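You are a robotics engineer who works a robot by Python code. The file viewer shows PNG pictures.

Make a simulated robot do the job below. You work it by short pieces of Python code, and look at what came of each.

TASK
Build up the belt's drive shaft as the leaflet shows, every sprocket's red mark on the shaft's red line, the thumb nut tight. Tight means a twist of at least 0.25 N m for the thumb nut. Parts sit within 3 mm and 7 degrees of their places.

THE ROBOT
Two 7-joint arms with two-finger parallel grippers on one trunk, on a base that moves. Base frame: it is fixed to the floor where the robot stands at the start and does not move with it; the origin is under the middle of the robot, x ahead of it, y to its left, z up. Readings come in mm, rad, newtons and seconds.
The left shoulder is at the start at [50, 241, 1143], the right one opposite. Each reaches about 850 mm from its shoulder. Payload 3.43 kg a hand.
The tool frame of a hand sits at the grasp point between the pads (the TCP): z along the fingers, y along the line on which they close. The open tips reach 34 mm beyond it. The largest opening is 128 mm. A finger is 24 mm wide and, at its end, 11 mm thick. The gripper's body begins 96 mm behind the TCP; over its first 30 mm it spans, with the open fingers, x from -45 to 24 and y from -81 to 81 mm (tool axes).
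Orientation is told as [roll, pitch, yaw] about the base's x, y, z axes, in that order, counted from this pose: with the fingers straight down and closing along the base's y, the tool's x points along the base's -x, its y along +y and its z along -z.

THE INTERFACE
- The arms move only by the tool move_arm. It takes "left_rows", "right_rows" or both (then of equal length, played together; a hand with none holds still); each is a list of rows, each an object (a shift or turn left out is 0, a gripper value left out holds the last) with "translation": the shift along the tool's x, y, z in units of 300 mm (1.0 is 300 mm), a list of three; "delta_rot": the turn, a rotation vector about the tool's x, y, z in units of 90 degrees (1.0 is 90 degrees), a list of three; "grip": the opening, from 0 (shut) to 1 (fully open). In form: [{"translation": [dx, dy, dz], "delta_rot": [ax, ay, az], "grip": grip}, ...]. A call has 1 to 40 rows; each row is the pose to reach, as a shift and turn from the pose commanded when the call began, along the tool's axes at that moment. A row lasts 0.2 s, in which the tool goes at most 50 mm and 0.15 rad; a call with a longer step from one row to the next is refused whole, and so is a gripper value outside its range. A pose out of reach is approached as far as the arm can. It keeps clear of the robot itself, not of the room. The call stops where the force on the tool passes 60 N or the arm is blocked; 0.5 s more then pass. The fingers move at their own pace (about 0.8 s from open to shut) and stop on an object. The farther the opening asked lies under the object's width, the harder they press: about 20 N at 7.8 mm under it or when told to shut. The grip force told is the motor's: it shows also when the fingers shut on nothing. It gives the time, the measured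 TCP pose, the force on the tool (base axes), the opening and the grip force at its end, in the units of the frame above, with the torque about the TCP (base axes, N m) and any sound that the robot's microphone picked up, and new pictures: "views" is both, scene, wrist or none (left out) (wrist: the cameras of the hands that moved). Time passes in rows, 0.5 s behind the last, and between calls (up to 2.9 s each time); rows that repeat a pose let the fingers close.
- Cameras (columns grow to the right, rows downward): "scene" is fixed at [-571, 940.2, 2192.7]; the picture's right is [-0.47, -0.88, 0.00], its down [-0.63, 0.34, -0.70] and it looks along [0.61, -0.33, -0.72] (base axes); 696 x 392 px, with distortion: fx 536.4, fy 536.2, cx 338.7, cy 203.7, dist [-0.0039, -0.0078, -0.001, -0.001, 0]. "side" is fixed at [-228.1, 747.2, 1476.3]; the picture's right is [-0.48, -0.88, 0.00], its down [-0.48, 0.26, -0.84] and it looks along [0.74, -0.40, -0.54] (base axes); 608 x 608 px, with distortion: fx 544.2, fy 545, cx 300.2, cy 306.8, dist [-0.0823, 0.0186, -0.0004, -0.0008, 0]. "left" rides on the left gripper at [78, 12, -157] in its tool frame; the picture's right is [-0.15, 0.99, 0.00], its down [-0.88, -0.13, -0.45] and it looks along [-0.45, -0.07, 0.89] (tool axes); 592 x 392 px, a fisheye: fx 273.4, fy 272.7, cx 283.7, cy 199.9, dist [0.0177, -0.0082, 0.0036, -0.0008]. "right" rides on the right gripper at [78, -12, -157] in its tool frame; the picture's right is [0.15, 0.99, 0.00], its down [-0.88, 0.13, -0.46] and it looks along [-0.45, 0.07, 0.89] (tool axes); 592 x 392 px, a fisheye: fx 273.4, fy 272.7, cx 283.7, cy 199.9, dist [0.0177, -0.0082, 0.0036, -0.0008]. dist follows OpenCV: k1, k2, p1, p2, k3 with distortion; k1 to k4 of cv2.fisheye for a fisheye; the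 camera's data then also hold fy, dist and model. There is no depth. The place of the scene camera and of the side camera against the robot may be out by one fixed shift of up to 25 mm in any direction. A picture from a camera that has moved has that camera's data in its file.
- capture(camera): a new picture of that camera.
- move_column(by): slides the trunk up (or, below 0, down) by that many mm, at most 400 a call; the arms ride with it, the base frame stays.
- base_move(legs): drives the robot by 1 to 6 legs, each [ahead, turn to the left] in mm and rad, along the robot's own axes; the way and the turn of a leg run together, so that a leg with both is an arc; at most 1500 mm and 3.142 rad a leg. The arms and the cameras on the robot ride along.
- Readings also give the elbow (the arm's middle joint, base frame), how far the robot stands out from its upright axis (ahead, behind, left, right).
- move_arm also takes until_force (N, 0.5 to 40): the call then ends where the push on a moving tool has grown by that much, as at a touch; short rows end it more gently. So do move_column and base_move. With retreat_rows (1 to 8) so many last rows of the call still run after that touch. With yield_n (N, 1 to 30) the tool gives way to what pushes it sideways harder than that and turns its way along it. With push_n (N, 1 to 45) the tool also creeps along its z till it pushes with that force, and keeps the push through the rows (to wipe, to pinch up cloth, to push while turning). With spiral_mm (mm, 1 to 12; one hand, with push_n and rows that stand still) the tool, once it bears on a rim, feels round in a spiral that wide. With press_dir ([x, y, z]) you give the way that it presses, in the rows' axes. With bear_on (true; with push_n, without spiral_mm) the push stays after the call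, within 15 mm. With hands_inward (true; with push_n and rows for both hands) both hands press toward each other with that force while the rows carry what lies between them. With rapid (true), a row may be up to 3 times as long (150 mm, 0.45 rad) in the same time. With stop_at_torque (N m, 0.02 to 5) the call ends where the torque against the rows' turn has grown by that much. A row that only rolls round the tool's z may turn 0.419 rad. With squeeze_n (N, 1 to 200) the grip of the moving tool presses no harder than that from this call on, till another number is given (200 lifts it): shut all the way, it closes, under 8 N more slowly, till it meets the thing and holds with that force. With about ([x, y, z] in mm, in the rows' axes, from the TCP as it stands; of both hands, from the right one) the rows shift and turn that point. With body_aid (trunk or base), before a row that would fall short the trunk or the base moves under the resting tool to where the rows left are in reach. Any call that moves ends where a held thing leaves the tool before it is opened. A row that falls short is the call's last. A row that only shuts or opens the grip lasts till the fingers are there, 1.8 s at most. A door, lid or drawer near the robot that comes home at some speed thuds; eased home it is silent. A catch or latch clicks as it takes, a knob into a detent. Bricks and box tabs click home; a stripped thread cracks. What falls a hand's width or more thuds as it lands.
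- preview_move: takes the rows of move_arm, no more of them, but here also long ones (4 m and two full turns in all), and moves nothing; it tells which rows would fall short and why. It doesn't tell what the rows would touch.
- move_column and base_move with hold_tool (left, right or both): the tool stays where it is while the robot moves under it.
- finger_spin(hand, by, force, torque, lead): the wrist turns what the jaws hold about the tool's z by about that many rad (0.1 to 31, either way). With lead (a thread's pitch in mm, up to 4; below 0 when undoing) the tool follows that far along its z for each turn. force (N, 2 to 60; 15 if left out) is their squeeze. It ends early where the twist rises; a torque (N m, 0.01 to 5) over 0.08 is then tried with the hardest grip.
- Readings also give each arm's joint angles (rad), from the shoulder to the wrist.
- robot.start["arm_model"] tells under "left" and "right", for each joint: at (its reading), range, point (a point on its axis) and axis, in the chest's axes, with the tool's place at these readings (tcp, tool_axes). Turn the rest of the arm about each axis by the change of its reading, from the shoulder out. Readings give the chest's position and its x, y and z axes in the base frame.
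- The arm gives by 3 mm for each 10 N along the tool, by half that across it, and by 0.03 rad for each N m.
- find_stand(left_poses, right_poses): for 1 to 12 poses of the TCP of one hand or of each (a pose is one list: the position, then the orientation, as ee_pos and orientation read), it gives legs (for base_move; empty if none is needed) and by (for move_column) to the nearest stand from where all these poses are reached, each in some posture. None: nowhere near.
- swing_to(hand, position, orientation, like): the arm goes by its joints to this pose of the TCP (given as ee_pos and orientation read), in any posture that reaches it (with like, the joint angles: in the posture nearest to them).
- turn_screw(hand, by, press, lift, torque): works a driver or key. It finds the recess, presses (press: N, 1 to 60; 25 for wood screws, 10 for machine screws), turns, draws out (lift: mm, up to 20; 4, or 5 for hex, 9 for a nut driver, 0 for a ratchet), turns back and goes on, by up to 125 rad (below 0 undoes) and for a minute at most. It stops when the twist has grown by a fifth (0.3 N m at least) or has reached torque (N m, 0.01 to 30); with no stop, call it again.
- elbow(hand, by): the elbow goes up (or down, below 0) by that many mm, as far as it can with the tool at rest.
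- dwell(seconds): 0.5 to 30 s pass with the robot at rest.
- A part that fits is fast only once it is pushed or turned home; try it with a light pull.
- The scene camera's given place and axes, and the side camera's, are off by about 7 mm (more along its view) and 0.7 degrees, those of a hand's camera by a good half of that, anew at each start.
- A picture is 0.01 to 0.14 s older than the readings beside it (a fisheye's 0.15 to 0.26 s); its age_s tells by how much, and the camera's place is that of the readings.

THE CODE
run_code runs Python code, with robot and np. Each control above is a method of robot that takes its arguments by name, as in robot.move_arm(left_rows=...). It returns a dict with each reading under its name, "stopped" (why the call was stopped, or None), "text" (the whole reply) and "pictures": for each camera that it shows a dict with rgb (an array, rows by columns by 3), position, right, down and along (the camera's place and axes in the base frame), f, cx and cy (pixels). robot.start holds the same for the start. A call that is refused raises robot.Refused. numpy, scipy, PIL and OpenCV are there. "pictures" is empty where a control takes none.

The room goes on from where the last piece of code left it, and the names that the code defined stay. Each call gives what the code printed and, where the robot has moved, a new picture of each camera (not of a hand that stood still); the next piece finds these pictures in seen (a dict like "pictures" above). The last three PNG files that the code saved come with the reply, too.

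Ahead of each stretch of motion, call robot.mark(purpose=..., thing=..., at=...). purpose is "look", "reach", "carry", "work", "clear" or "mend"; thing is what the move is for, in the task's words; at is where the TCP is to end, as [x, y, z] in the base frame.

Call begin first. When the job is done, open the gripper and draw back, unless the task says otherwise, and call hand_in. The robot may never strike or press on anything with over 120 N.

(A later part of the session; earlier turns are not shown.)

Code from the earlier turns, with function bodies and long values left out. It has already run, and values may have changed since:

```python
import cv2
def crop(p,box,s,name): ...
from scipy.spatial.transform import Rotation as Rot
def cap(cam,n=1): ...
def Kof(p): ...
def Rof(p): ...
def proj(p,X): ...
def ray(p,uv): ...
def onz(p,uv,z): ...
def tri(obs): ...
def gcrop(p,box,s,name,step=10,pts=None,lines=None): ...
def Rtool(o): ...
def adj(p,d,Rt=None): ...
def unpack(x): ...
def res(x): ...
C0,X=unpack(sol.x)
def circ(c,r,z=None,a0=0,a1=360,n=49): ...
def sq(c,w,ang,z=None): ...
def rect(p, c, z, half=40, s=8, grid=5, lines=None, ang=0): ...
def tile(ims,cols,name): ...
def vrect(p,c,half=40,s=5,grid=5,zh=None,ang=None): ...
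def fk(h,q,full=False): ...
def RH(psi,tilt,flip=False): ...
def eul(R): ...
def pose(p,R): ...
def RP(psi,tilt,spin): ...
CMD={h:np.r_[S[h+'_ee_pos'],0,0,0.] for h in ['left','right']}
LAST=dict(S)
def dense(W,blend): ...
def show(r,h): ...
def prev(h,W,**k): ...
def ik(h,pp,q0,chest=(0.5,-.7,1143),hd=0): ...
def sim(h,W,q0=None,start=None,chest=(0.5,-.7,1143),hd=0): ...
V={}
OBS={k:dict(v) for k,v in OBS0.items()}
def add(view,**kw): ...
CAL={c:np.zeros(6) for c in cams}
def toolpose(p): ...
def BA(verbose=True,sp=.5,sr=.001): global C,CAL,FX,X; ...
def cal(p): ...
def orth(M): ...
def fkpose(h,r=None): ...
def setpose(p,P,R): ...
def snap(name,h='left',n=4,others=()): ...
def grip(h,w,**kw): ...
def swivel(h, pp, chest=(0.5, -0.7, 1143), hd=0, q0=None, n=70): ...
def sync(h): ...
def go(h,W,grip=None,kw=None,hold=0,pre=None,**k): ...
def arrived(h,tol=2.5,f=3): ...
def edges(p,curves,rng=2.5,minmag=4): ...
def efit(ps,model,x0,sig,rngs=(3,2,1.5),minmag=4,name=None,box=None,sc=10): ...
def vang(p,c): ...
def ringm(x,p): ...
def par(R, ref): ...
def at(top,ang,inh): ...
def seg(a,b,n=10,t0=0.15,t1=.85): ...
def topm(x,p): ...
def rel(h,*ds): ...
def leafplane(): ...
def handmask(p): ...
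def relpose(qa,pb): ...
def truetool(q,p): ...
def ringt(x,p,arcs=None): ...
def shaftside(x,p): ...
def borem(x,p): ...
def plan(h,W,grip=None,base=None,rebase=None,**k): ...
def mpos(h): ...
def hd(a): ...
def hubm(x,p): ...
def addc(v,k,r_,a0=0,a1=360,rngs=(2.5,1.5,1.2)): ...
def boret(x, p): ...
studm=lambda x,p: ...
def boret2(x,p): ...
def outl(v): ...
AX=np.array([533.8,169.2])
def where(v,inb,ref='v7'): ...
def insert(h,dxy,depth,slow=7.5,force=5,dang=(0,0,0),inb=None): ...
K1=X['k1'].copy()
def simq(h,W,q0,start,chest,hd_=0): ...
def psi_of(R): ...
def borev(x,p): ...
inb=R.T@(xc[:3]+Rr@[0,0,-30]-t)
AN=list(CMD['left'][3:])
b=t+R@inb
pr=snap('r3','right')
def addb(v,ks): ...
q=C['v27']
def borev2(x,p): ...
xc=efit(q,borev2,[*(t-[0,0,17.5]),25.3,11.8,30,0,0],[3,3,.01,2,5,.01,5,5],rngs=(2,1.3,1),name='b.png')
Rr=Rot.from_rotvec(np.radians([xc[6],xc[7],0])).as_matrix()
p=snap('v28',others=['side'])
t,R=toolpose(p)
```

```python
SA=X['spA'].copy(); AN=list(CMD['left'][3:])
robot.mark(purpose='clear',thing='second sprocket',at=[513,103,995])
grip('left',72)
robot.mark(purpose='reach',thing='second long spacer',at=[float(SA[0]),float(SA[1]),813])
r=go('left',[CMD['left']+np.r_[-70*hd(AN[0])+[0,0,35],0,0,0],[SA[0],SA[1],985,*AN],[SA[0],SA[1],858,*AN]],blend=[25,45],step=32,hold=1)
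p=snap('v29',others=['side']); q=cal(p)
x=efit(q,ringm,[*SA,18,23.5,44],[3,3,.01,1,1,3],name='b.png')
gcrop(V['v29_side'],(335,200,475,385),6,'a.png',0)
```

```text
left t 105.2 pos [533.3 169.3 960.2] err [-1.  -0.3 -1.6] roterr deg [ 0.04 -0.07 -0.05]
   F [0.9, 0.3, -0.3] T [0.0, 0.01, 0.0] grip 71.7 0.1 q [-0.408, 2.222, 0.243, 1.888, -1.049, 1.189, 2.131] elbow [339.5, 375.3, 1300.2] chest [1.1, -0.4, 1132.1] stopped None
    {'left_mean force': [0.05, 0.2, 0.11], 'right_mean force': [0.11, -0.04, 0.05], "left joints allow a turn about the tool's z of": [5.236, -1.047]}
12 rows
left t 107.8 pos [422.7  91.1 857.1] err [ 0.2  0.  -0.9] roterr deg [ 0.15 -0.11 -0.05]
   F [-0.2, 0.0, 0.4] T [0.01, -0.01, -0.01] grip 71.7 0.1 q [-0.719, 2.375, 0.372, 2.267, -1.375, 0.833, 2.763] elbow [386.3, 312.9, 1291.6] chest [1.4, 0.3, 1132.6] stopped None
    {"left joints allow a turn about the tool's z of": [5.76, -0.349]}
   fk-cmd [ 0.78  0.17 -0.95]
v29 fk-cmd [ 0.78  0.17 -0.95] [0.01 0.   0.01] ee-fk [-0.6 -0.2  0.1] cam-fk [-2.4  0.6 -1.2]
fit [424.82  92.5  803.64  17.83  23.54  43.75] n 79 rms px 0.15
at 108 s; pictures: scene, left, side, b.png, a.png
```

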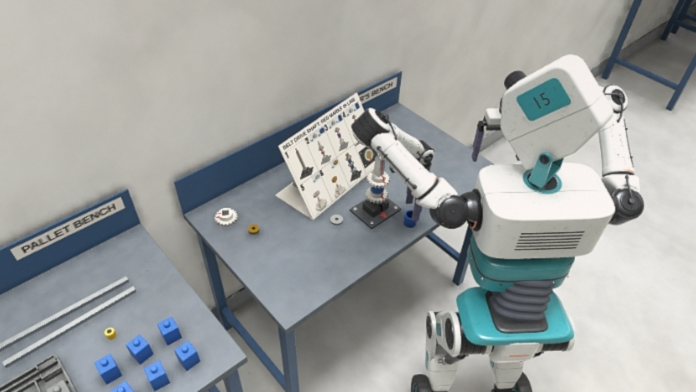

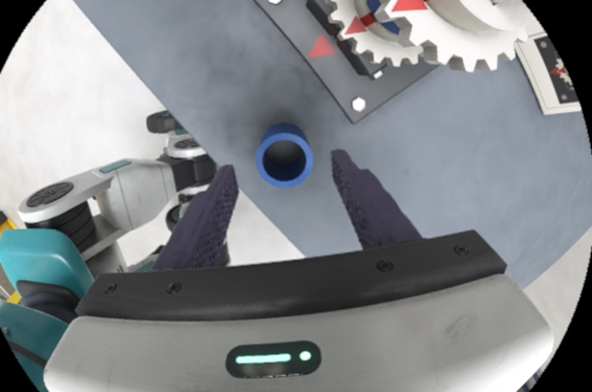

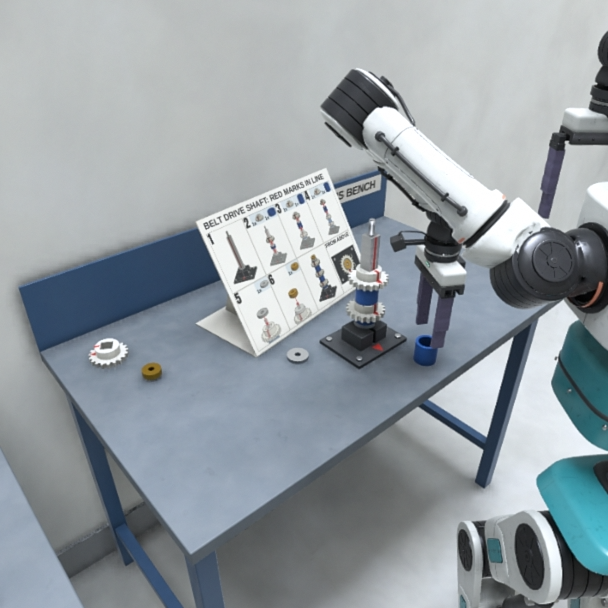

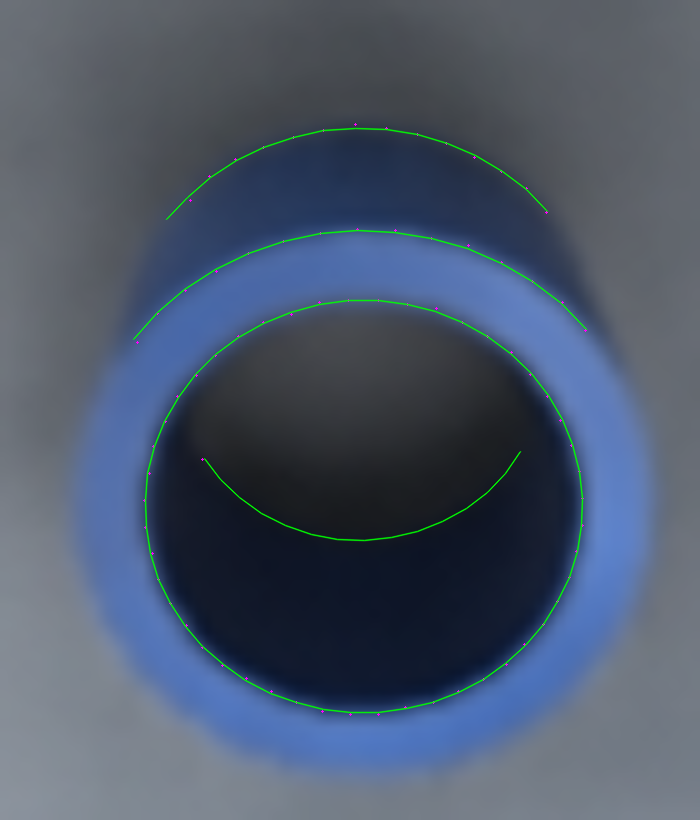

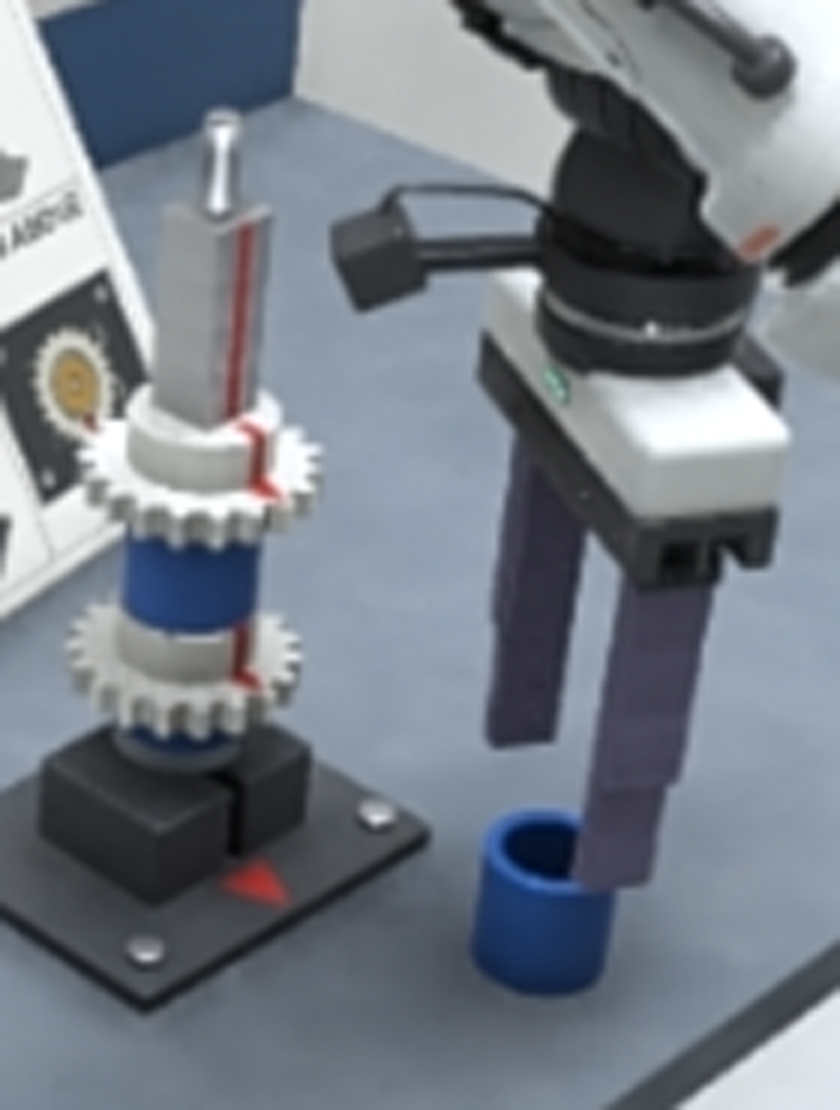

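```python
off=fkpose('left')[0]-CMD['left'][:3]; ta=x[:3]-off
r=go('left',[[ta[0],ta[1],816,*AN]],step=14)
assert arrived('left',3.5)
p=snap('v30'); x30=efit(cal(p),ringm,[*x[:3],18,23.5,44],[3,3,.01,1,1,3])
grip('left',0)
assert 42<LAST['left_grip_width']<48
p=snap('v31'); q=cal(p); t,R=toolpose(p)
x4=efit(q,ringm,[*x[:3],18,23.5,44],[3,3,.01,1,1,3])
inb=R.T@(x4[:3]-[0,0,44]-t); print(inb)
robot.mark(purpose='carry',thing='second long spacer',at=[534,169,998])
SH=np.array([534.6,170.3])
r=go('left',[at([430,96,1080],AN,inb),at([*SH,1075],AN,inb),at([*SH,1056],AN,inb)],blend=[60,12],step=36,hold=1)
p=snap('v32',others=['side']); t,R=toolpose(p); print(t+R@inb)
tile([gcrop(V[v],(230,120,340,230),6,None) for v in ['v30','v31','v32']]+[gcrop(V['v32_side'],(340,180,405,250),9,None,0)],2,'a.png')
```

```text
5 rows
left t 109.1 pos [422.1  91.6 816.8] err [-1.9 -0.7  0.8] roterr deg [ 0.15 -0.11 -0.05]
   F [-0.7, 0.0, -0.7] T [0.0, 0.02, 0.0] grip 71.7 0.0 q [-0.88, 2.37, 0.394, 2.234, -1.532, 0.785, 2.855] elbow [411.1, 302.8, 1263.4] chest [1.4, 0.3, 1132.2] stopped None
    {"left joints allow a turn about the tool's z of": [5.76, -0.175]}
   fk-cmd [-0.1  -0.21 -0.86]
v30 fk-cmd [-0.1  -0.21 -0.86] [ 0.02  0.04 -0.  ] ee-fk [-1.8 -0.5  1.7] cam-fk [-2.1 -0.2 -0.2]
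fit [424.33  92.86 803.64  17.73  23.35  44.43] n 79 rms px 0.17
left t 110.2 pos [422.3  91.5 817. ] err [-1.7 -0.8  1. ] roterr deg [ 0.07  0.04 -0.05]
   F [-0.1, 0.1, -1.1] T [0.0, -0.01, 0.01] grip 46.1 19.9 q [-0.88, 2.37, 0.394, 2.232, -1.527, 0.787, 2.852] elbow [411.1, 302.8, 1263.4] chest [1.3, 0.3, 1132.2] stopped None
    {'left_mean force': [0.14, -0.02, 0.22], 'right_mean force': [-0.13, 0.04, -0.23], "left joints allow a turn about the tool's z of": [5.76, -0.175]}
v31 fk-cmd [-0.08  0.21 -0.82] [0.13 0.15 0.11] ee-fk [-1.7 -1.   1.8] cam-fk [-1.8 -0.5 -0.1]
fit [423.98  92.16 803.64  17.93  23.65  44.85] n 74 rms px 0.16
[-0.42001245  0.3209152  55.54477211]
15 rows
left t 113.5 pos [ 533.2  171.8 1111.8] err [-1.2  1.   0.3] roterr deg [ 0.14  0.07 -0.11]
   F [0.0, -0.2, -0.4] T [0.0, -0.02, -0.01] grip 46.1 20.2 q [-0.323, 2.197, 0.569, 1.66, -0.965, 1.669, 2.101] elbow [321.8, 384.7, 1303.9] chest [-0.4, 0.4, 1131.8] stopped None
    {"left joints allow a turn about the tool's z of": [5.236, -1.047]}
   fk-cmd [-1.44  1.34 -0.24]
v32 fk-cmd [-1.44  1.34 -0.24] [0.06 0.06 0.01] ee-fk [ 0.2 -0.3  0.5] cam-fk [ 0.2 -1.4 -1. ]
[ 533.10126821  171.69420491 1055.75509084]
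at 113 s; pictures: scene, left, side, a.png
```

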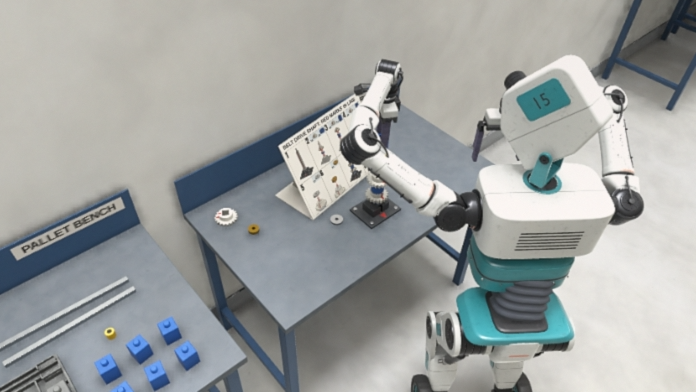

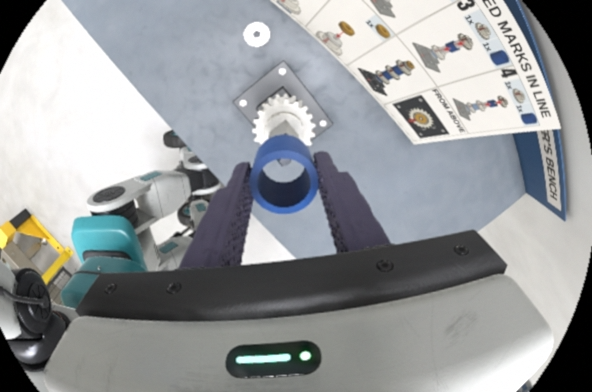

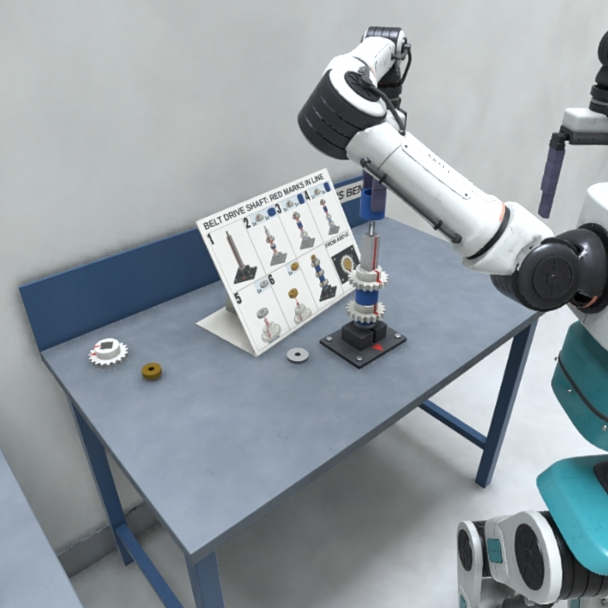

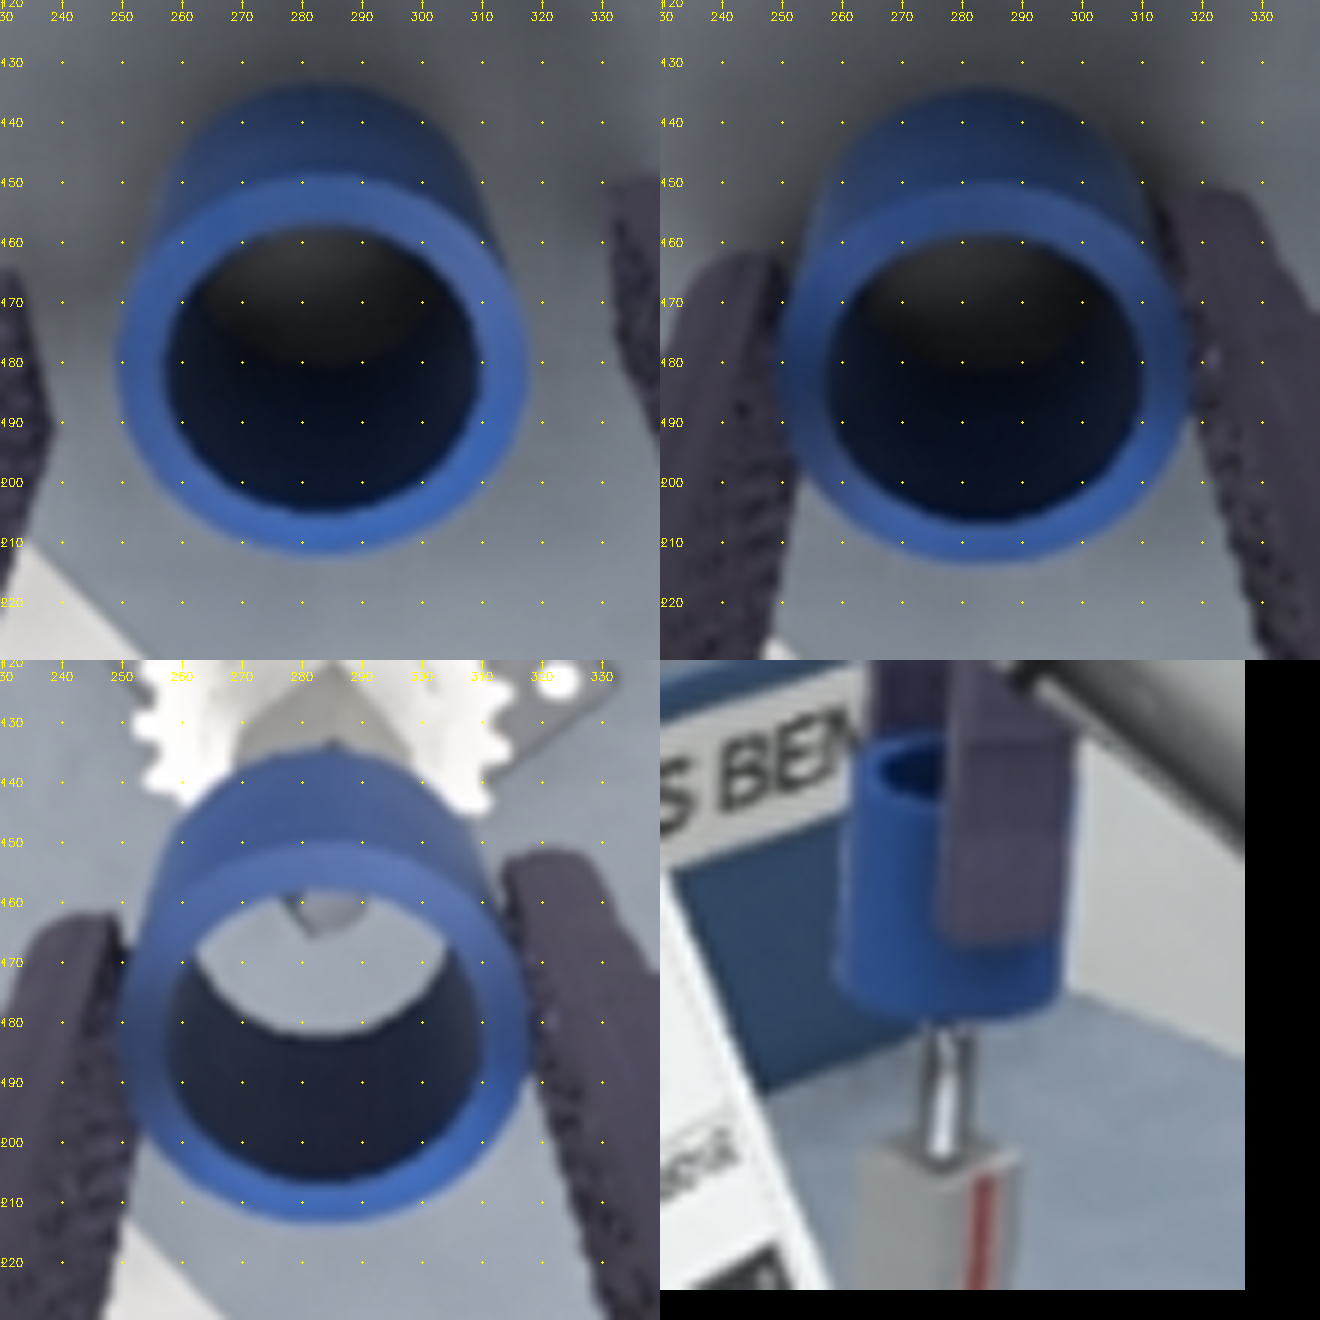

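```python
q=cal(V['v32']); t,R=toolpose(V['v32'])
def ringf(x,p):
    ri,ro,h=x30[3],x30[4],44.; a=vang(p,x); Rr=Rot.from_rotvec(np.radians([x[3],x[4],0])).as_matrix(); z=np.zeros(3)
    cs=[circ(z,ri,0),circ(z,ri,-h,a-55,a+55,16),circ(z,ro,-h,a+130,a+230,15),circ(z,ro,0,a+130,a+230,15),circ(z,ro,0,a-55,a+55,15)]
    return [c@Rr.T+x[:3] for c in cs]
xr=efit(q,ringf,[*(t+R@inb+[0,0,44]),0,0],[3,3,3,3,3],rngs=(2,1.3,1))
Rr=Rot.from_rotvec(np.radians([xr[3],xr[4],0])).as_matrix(); inb2=R.T@(xr[:3]+Rr@[0,0,-44]-t); print(inb,inb2)
inb=inb2; b=t+R@inb
r=go('left',rel('left',np.array([534.4,169.7,1019.8])-b),step=12,hold=1)
p=snap('v33',others=['side']); q=cal(p); t,R=toolpose(p); b=t+R@inb; print(b)
xs=efit(q,studm,[*b[:2],1045,5],[3,3,.01,1],rngs=(3,1.3,1))
q2,b2=where('v33',inb,'v27'); xs2=efit(q2,studm,[*b2[:2],1045,5],[3,3,.01,1],rngs=(3,1.3,1))
gcrop(p,(245,130,325,215),10,'a.png',0,lines=[proj(q,sq(b,21.6,11.8,1014.5)),proj(q,circ(b,5,1045)),proj(q,circ(b,17.8))])
```

```text
fit [ 533.36  172.58 1101.48   -0.24    0.28] n 106 rms px 0.22
[-0.42001245  0.3209152  55.54477211] [ 0.26896438  0.14765024 53.82056636]
6 rows
left t 114.8 pos [ 535.2  168.5 1072.8] err [-0.5  0.4 -1.1] roterr deg [0.05 0.16 0.01]
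   F [-0.1, 0.0, -1.0] T [-0.02, 0.04, 0.03] grip 46.1 19.8 q [-0.356, 2.168, 0.531, 1.731, -1.005, 1.58, 2.128] elbow [330.9, 382.0, 1297.9] chest [-0.2, 0.6, 1131.8] stopped None
    {"left joints allow a turn about the tool's z of": [5.236, -1.047]}
   fk-cmd [-1.1   0.93 -0.25]
v33 fk-cmd [-1.1   0.93 -0.25] [0.05 0.15 0.03] ee-fk [ 0.6 -0.5 -0.8] cam-fk [-0.   0.1 -0.9]
[ 534.64818219  169.28698493 1019.79388976]
fit [ 533.47  170.42 1045.      5.13] n 27 rms px 0.17
128 med 0.04203407093041278 sd [0.1504 0.1444 0.1009 0.0003 0.0004 0.0003]
v33 bottom [ 535.88  168.21 1020.28] rot [ 0.08  0.15 -0.03]
fit [ 534.62  169.17 1045.      5.14] n 27 rms px 0.17
at 115 s; pictures: scene, left, side, a.png
```

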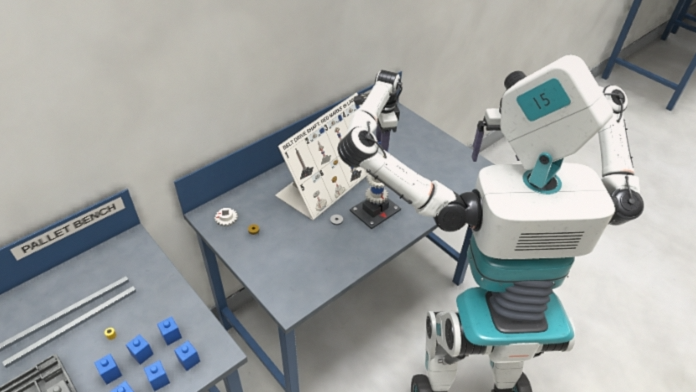

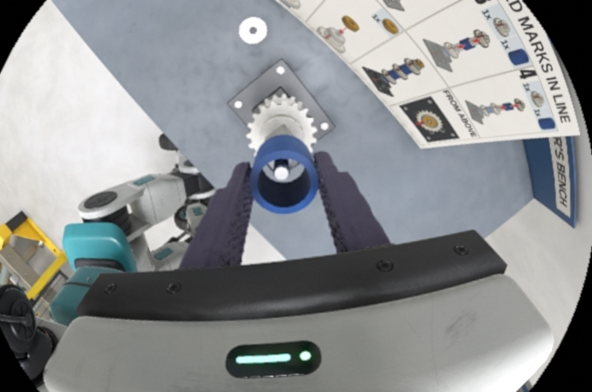

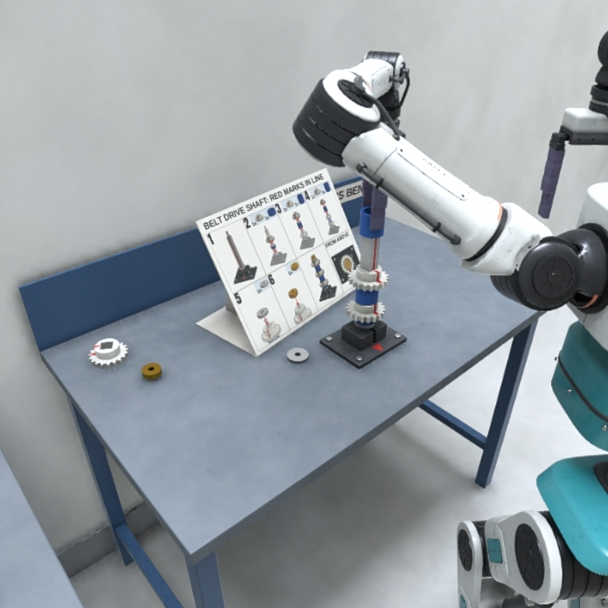

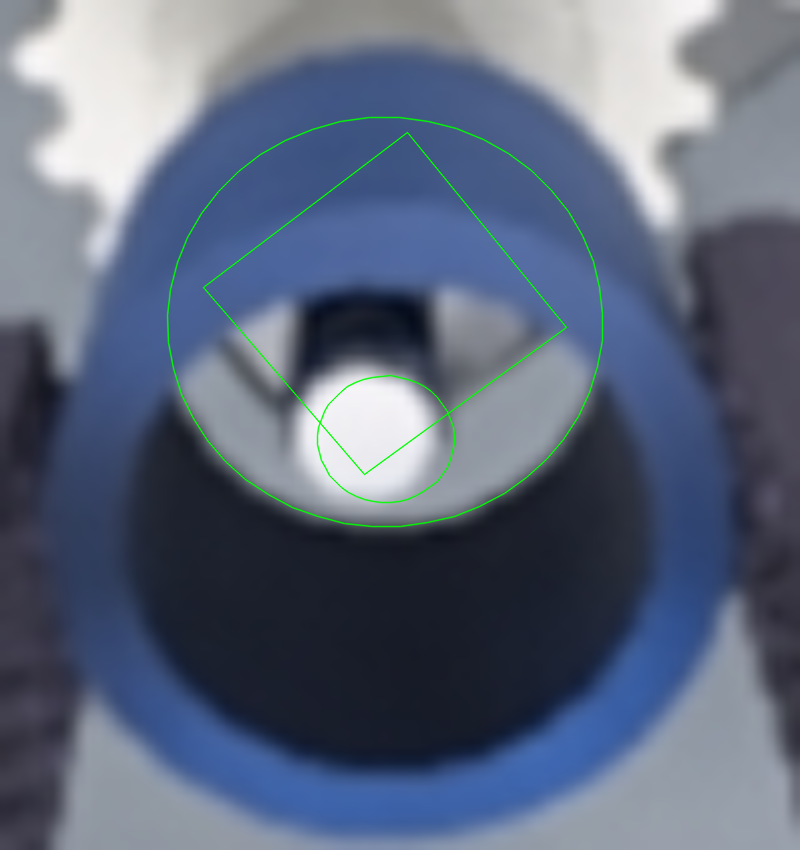

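```python
r=insert('left',[-1.3,.8],80,force=6)
p=snap('v34',others=['side','scene']); t,R=toolpose(p); print(t+R@inb)
tile([gcrop(p,(220,100,350,270),5,None,0),gcrop(V['v34_side'],(335,200,405,345),6,None,0)],2,'a.png')
print(r['stands out'])
gcrop(V['v34_side'],(440,400,608,608),5,'b.png')
gcrop(V['v33'],(40,120,230,300),6,'c.png')
```

```text
23 rows; went 3.6
left t 116.7 pos [ 534.3  170.8 1070.2] err [-0.1  1.9 -0.1] roterr deg [0.45 0.09 0.07]
   F [1.0, 1.9, -0.9] T [0.11, -0.05, 0.04] grip 46.1 20.0 q [-0.351, 2.166, 0.522, 1.747, -1.014, 1.571, 2.136] elbow [327.6, 387.3, 1294.9] chest [0.0, 0.7, 1131.8] stopped stopped in row 7 (left hand): the force on the tool changed by as much as was asked; the commanded pose now lies on the row's line, as far along as the tool got
    {"left joints allow a turn about the tool's z of": [5.236, -1.047], 'stopped in row 7 (left hand)': "the force on the tool changed by as much as was asked; the commanded pose now lies on the row's line, as far along as the tool got"}
v34 fk-cmd [-0.8   0.8  -0.25] [ 0.4  -0.12  0.02] ee-fk [0.7 1.1 0.2] cam-fk [ 0.  -0.4 -0.6]
[ 533.90897818  170.28993822 1016.19284729]
[476.0, 280.0, 565.0, 307.0]
at 117 s; pictures: scene, left, side, a.png, b.png, c.png
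```

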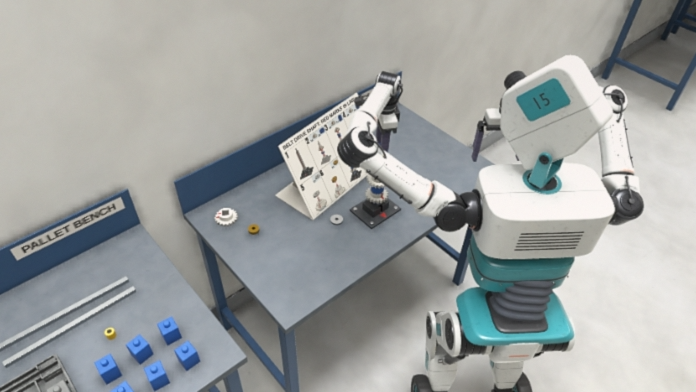

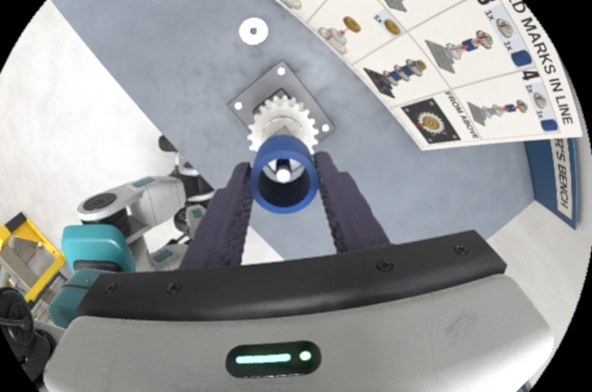

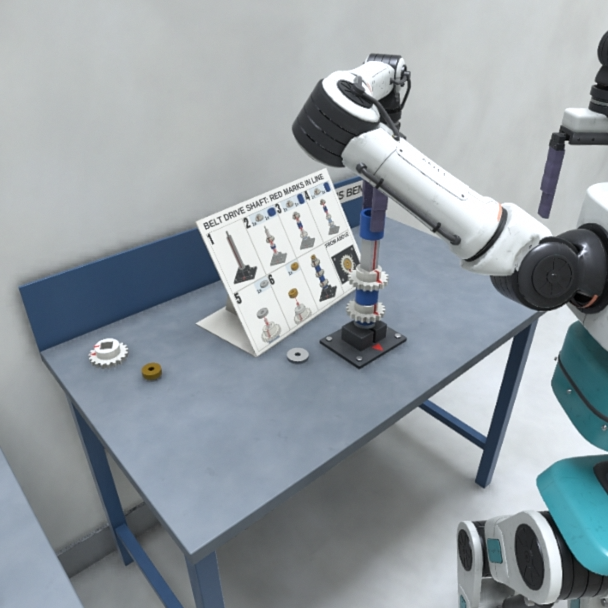

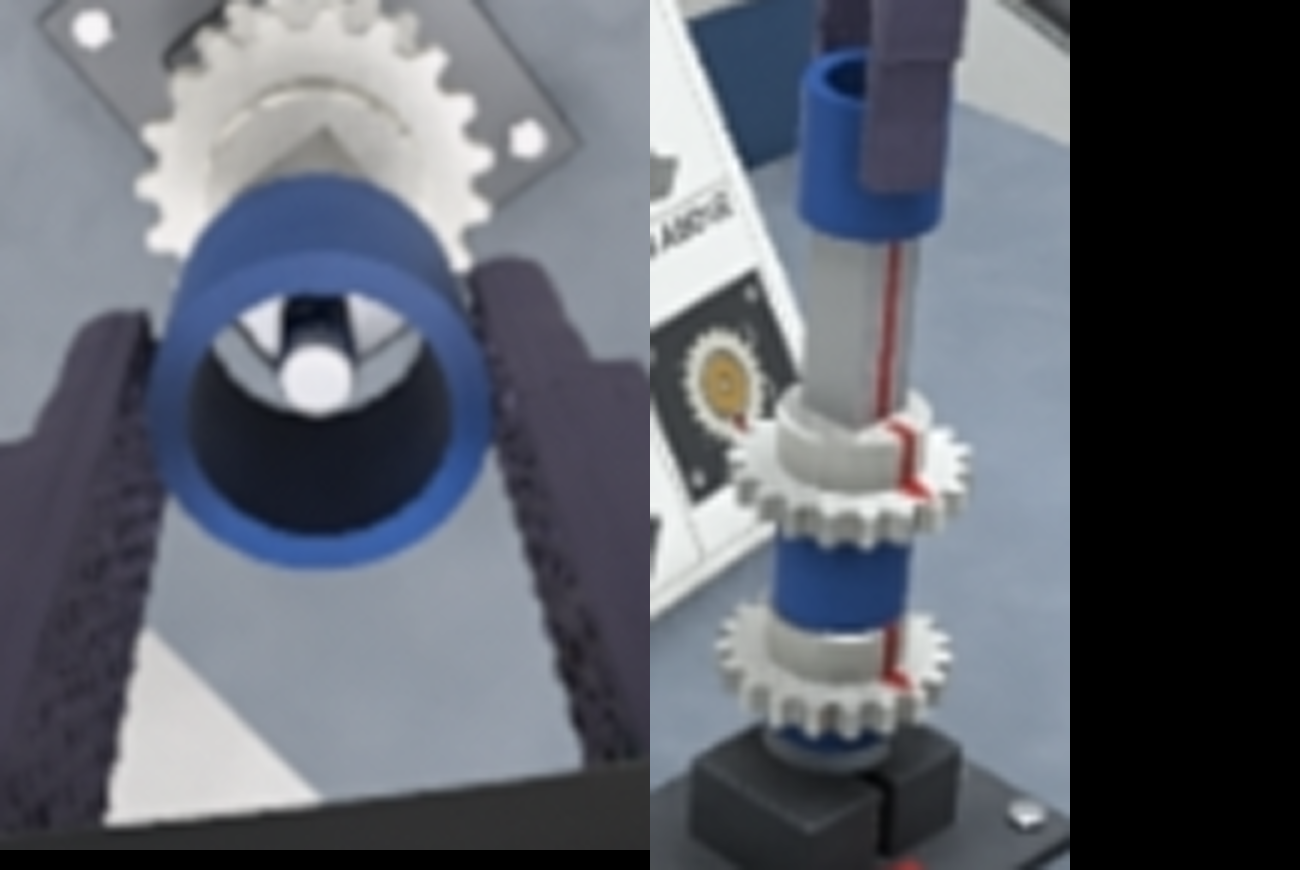

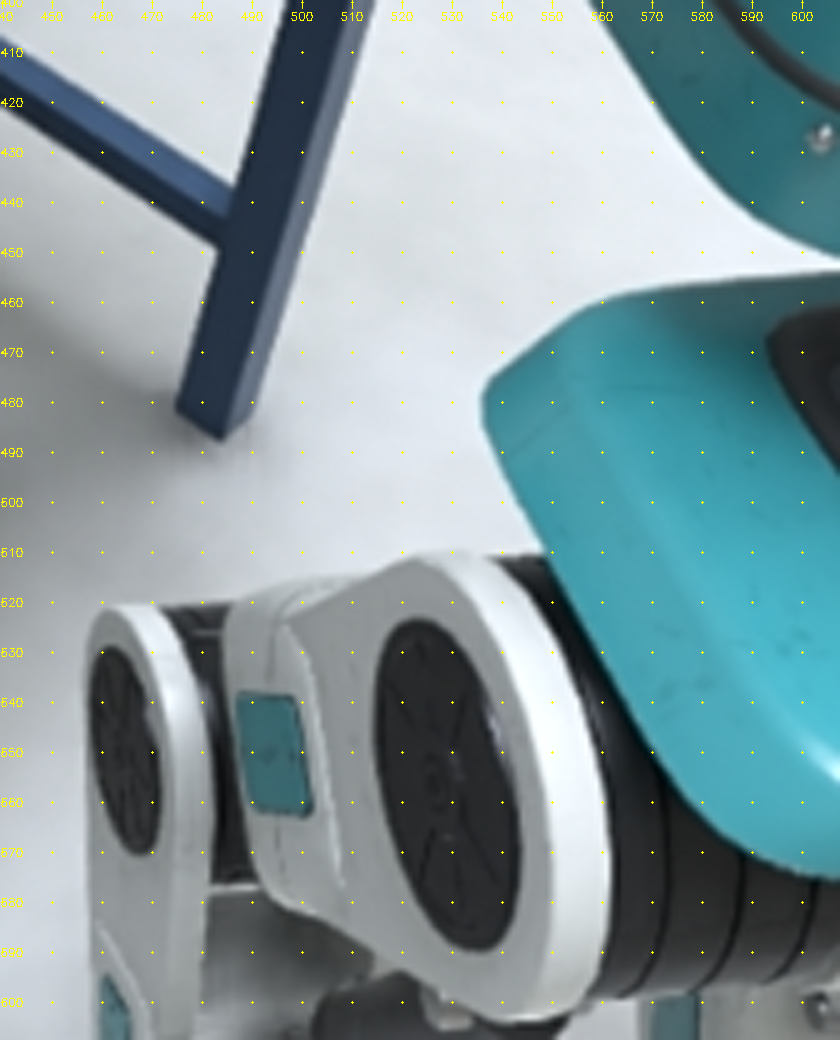

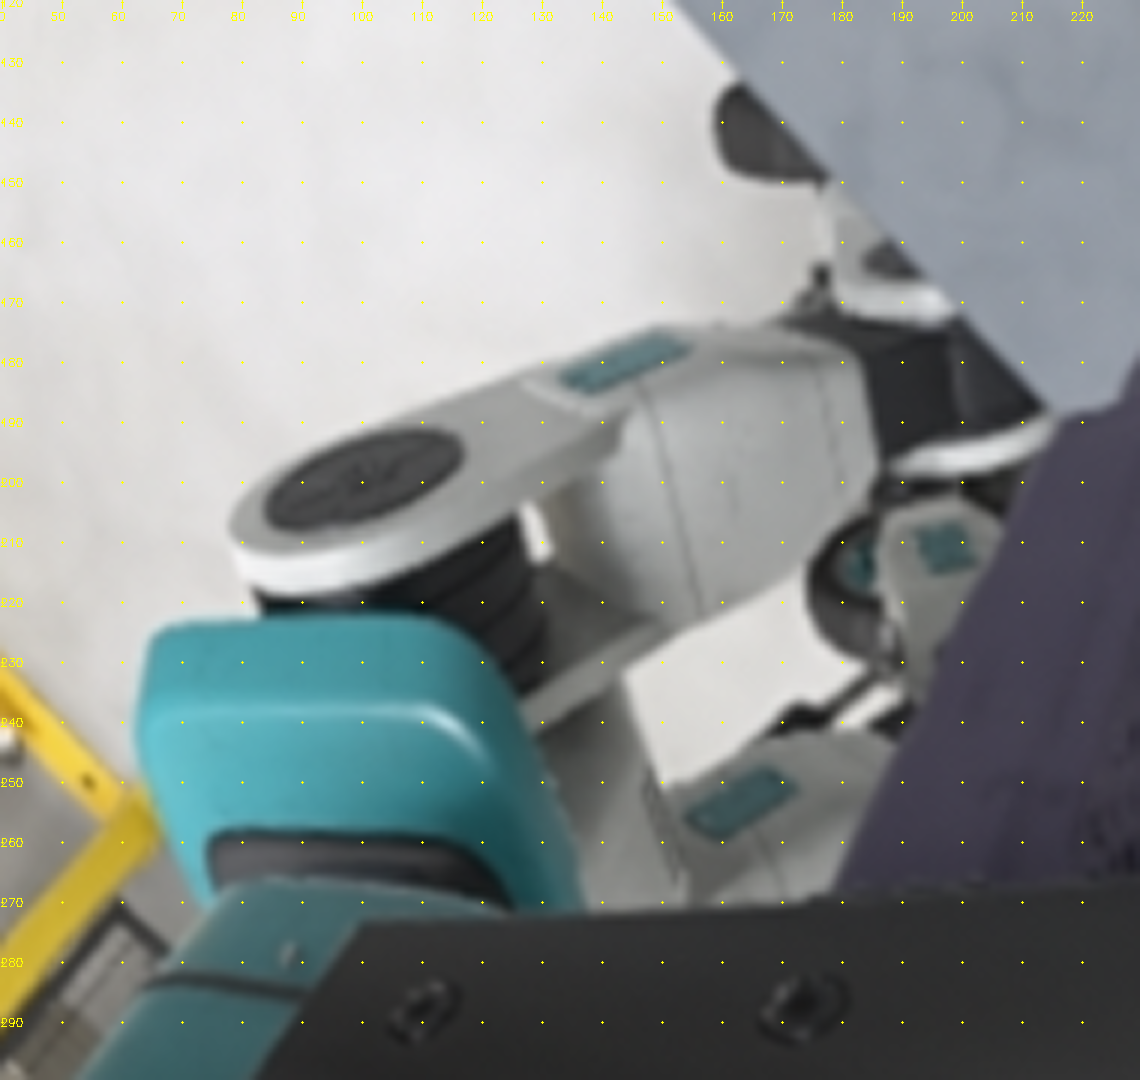

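```python
q2,b2=where('v34',inb,'v27'); xs2=efit(q2,studm,[*b2[:2],1045,5],[3,3,.01,1],rngs=(3,1.3,1))
r=insert('left',[.5,1.0],77,slow=5,force=6)
p=snap('v35',others=['side','scene']); t,R=toolpose(p); print(t+R@inb)
tile([gcrop(p,(220,100,350,270),5,None,0),gcrop(V['v35_side'],(335,200,405,345),6,None,0)],2,'a.png')
```

```text
128 med 0.030845212556521062 sd [0.1385 0.1349 0.093  0.0003 0.0003 0.0003]
v34 bottom [ 534.76  169.04 1015.89] rot [ 0.41 -0.06  0.05]
fit [ 534.45  168.85 1045.      5.29] n 30 rms px 0.35
21 rows; went 71.2
left t 121.4 pos [533.3 169.5 999.3] err [-1.6 -0.4  0.2] roterr deg [-0.02  0.13  0.06]
   F [-0.1, 0.3, 0.8] T [0.04, -0.04, -0.01] grip 46.1 19.4 q [-0.426, 2.112, 0.442, 1.85, -1.108, 1.403, 2.173] elbow [337.8, 395.1, 1275.0] chest [-0.3, 0.5, 1131.7] stopped stopped in row 21 (left hand): the force on the tool changed by as much as was asked; the commanded pose now lies on the row's line, as far along as the tool got
    {"left joints allow a turn about the tool's z of": [5.236, -1.047], 'stopped in row 21 (left hand)': "the force on the tool changed by as much as was asked; the commanded pose now lies on the row's line, as far along as the tool got"}
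v35 fk-cmd [-1.26 -0.57 -0.25] [ 0.01  0.02 -0.03] ee-fk [-0.3  0.2  0.5] cam-fk [ 0.  -0.4 -1.1]
[533.81638473 169.54304138 945.01676909]
at 121 s; pictures: scene, left, side, a.png
```

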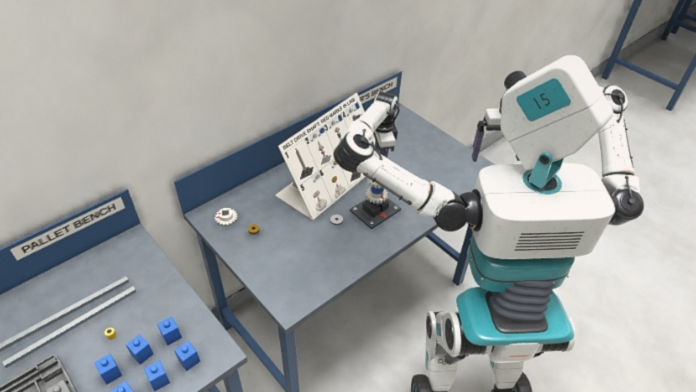

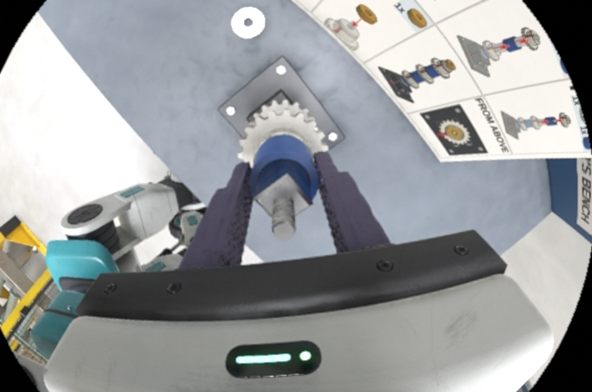

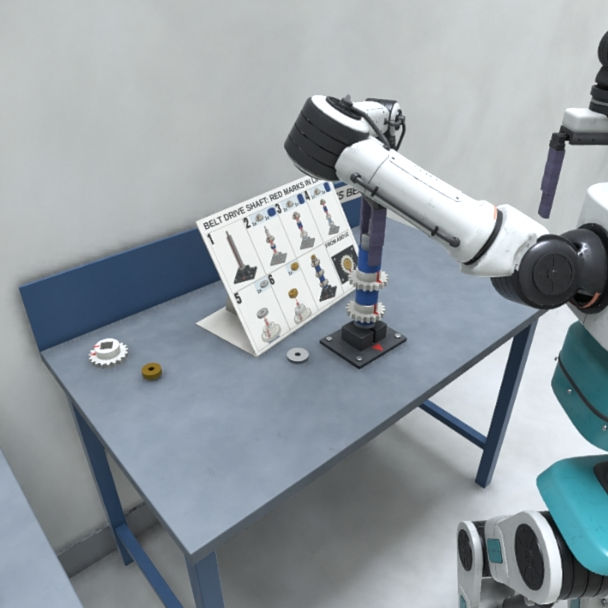

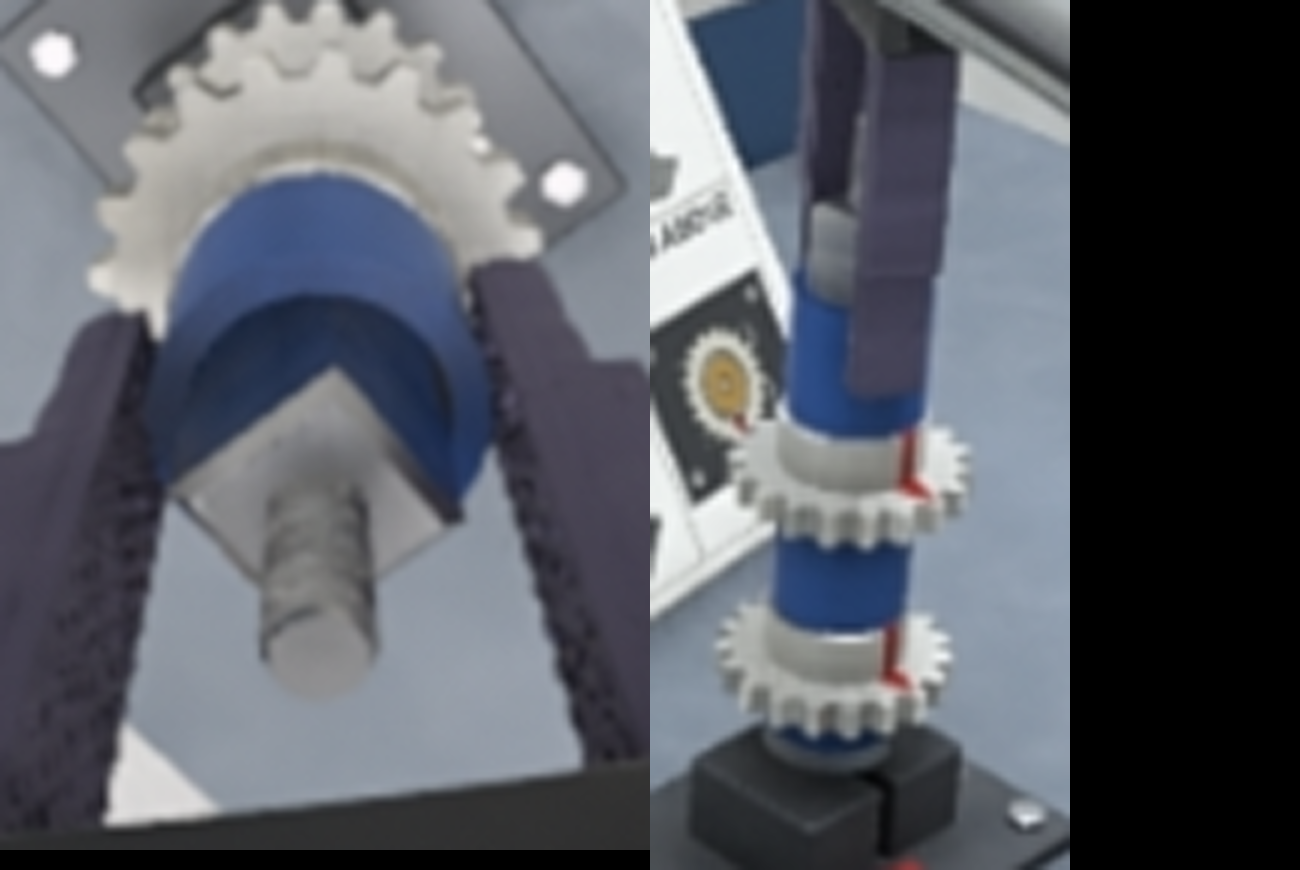

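```python
sd=dict(C['side']); q=cal(V['v33'])
def body(P,b=(2.7,.4,-.446)): return (Rot.from_euler('z',-b[2]).as_matrix()@(np.array(P)-[b[0],b[1],0])).round()
for a,b in [((529,556),(100,200)),((465,549),(190,163)),((494.5,550),(144,180))]:
    P,e=tri([(sd,a),(q,b)]); print(body(P),e)
print(body(onz(q,(160,136),100)[0]),[body(P) for P in onz(C['scene'],[(457,300),(470,340),(570,335),(560,297)],800)],[body(P) for P in onz(C['scene'],[(411,385),(531,385)],120)])
print('table',onz(C['side'],[(190,555),(41,351)],760).round(),onz(C['v6'],[(427.6,52.8)],760).round())
gcrop(V['v35_scene'],(380,230,620,392),5,'a.png')
K3=X['k3'].copy(); print(K3,X['nut'],X['wash'])
for bx,by,bh in [(20,310,-50),(10,340,-45),(0,360,-45),(30,300,-45),(60,300,-35),(90,280,-30)]:
    Rb=Rot.from_euler('z',bh,degrees=True).as_matrix(); o=np.array([bx,by,0]); s=o+Rb@[47,241,0]; rh=o+Rb@[299,38,0]
    f=lambda P:(np.linalg.norm((P-s)[:2]).round(),(np.degrees(np.arctan2(*(P-s)[1::-1]))-bh).round())
    print((bx,by,bh),'edge',round(361-bx*.978-by*.206),'k3',f(K3),'shaft',f(np.r_[AX,0]),'wash',f(X['wash']),'nut',f(X['nut']),'rhand-shaft',np.linalg.norm(rh[:2]-AX).round())
```

```text
[-74. 186. 688.] [array([-0.,  0.]), array([0., 0.])]
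[107. 187. 430.] [array([ 0.8, -0.2]), array([-0. , -0.5])]
[ 11. 189. 574.] [array([-0.5,  0.1]), array([0. , 0.3])]
[-145.  210.  100.] [array([-24., 171., 800.]), array([-163.,  161.,  800.]), array([-159., -139.,  800.]), array([ -26., -154.,  800.])] [array([ 26., 232., 120.]), array([   3., -258.,  120.])]
table [[230. 669. 760.]
 [839. 795. 760.]] [[ 462. -405.  760.]]
[750.3377532  667.0623708  788.66633755] [646.22099324 603.20125804 775.37778828] [556.39792879 319.05664536 767.04799386]
(20, 310, -50) edge 278 k3 (np.float64(568.0), np.float64(75.0)) shaft (np.float64(396.0), np.float64(9.0)) wash (np.float64(340.0), np.float64(31.0)) nut (np.float64(447.0), np.float64(73.0)) rhand-shaft 299.0
(10, 340, -45) edge 281 k3 (np.float64(569.0), np.float64(64.0)) shaft (np.float64(444.0), np.float64(1.0)) wash (np.float64(377.0), np.float64(20.0)) nut (np.float64(451.0), np.float64(61.0)) rhand-shaft 286.0
(0, 360, -45) edge 287 k3 (np.float64(572.0), np.float64(62.0)) shaft (np.float64(465.0), np.float64(0.0)) wash (np.float64(395.0), np.float64(18.0)) nut (np.float64(455.0), np.float64(58.0)) rhand-shaft 296.0
(30, 300, -45) edge 270 k3 (np.float64(566.0), np.float64(69.0)) shaft (np.float64(402.0), np.float64(3.0)) wash (np.float64(344.0), np.float64(25.0)) nut (np.float64(445.0), np.float64(67.0)) rhand-shaft 271.0
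(60, 300, -35) edge 241 k3 (np.float64(550.0), np.float64(56.0)) shaft (np.float64(423.0), np.float64(-10.0)) wash (np.float64(354.0), np.float64(10.0)) nut (np.float64(430.0), np.float64(53.0)) rhand-shaft 207.0
(90, 280, -30) edge 215 k3 (np.float64(538.0), np.float64(52.0)) shaft (np.float64(409.0), np.float64(-16.0)) wash (np.float64(338.0), np.float64(4.0)) nut (np.float64(418.0), np.float64(49.0)) rhand-shaft 166.0
at 121 s; pictures: a.png
```

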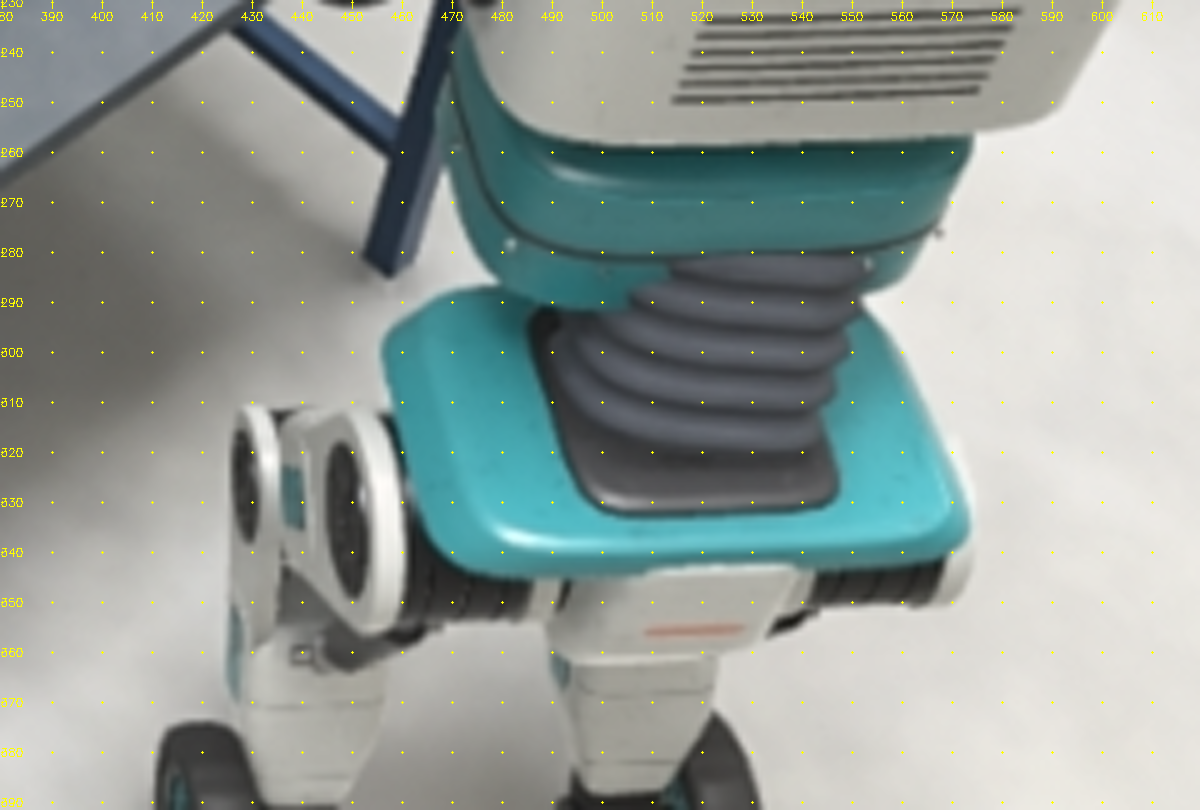

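```python
def drive(b,legs,n=20):
    b=np.array(b,float); out=[b.copy()]
    for a,t in legs:
        for i in range(n):
            b[2]+=t/n/2; b[:2]+=a/n*np.array([np.cos(b[2]),np.sin(b[2])]); b[2]+=t/n/2; out.append(b.copy())
    return np.array(out)
b0=LAST['robot x, y, heading']
for h1,a1,a2 in [(-112,120,208),(-105,190,135),(-102,230,92)]:
    legs=[[0,np.radians(h1)-b0[2]],[-a1,0],[-a2,np.radians(-50-h1)]]
    T=drive(b0,legs); ce=1e9; cl=1e9
    for x_,y_,h_ in T:
        Rb=Rot.from_euler('z',h_).as_matrix()[:2,:2]
        for c in [(-150,190),(0,190),(-175,160)]:
            w=Rb@c+[x_,y_]; ce=min(ce,366-w@[.9775,.211])
        l=Rb.T@(np.array([262,640])-[x_,y_]); d=np.hypot(max(0,-280-l[0],l[0]-200),max(0,abs(l[1])-260)); cl=min(cl,d-28)
    print(np.round(legs,3).tolist(),T[-1].round(2),round(ce),round(cl))
print(onz(cal(V['v33']),[(62,262),(15,225)],0).round(),onz(cal(V['v33']),[(62,262),(15,225)],400).round(),tri([(cal(V['v33']),(14,218)),(cal(V['v23']),(533,234))]))
print('leg',onz(C['side'],[(205,600)],650),onz(C['scene'],[(292,385)],400))
```

```text
[[0.0, -1.509], [-120.0, 0.0], [-208.0, 1.082]] [ 16.68 307.25  -0.87] 44 42
[[0.0, -1.387], [-190.0, 0.0], [-135.0, 0.96]] [ 23.76 310.74  -0.87] 39 27
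[[0.0, -1.334], [-230.0, 0.0], [-92.0, 0.908]] [ 29.02 311.62  -0.87] 34 16
[[-1490.   -46.     0.]
 [-1752.   436.     0.]] [[-822.   45.  400.]
 [-999.  371.  400.]] (array([207.92984707, 283.89525443, 958.46835473]), [array([ 31.7, -31.9]), array([53. , 53.4])])
leg [[219.18407111 662.74142029 650.        ]] [[225.9480953  668.62659782 400.        ]]
at 121 s; pictures: none, as the robot has not moved
```

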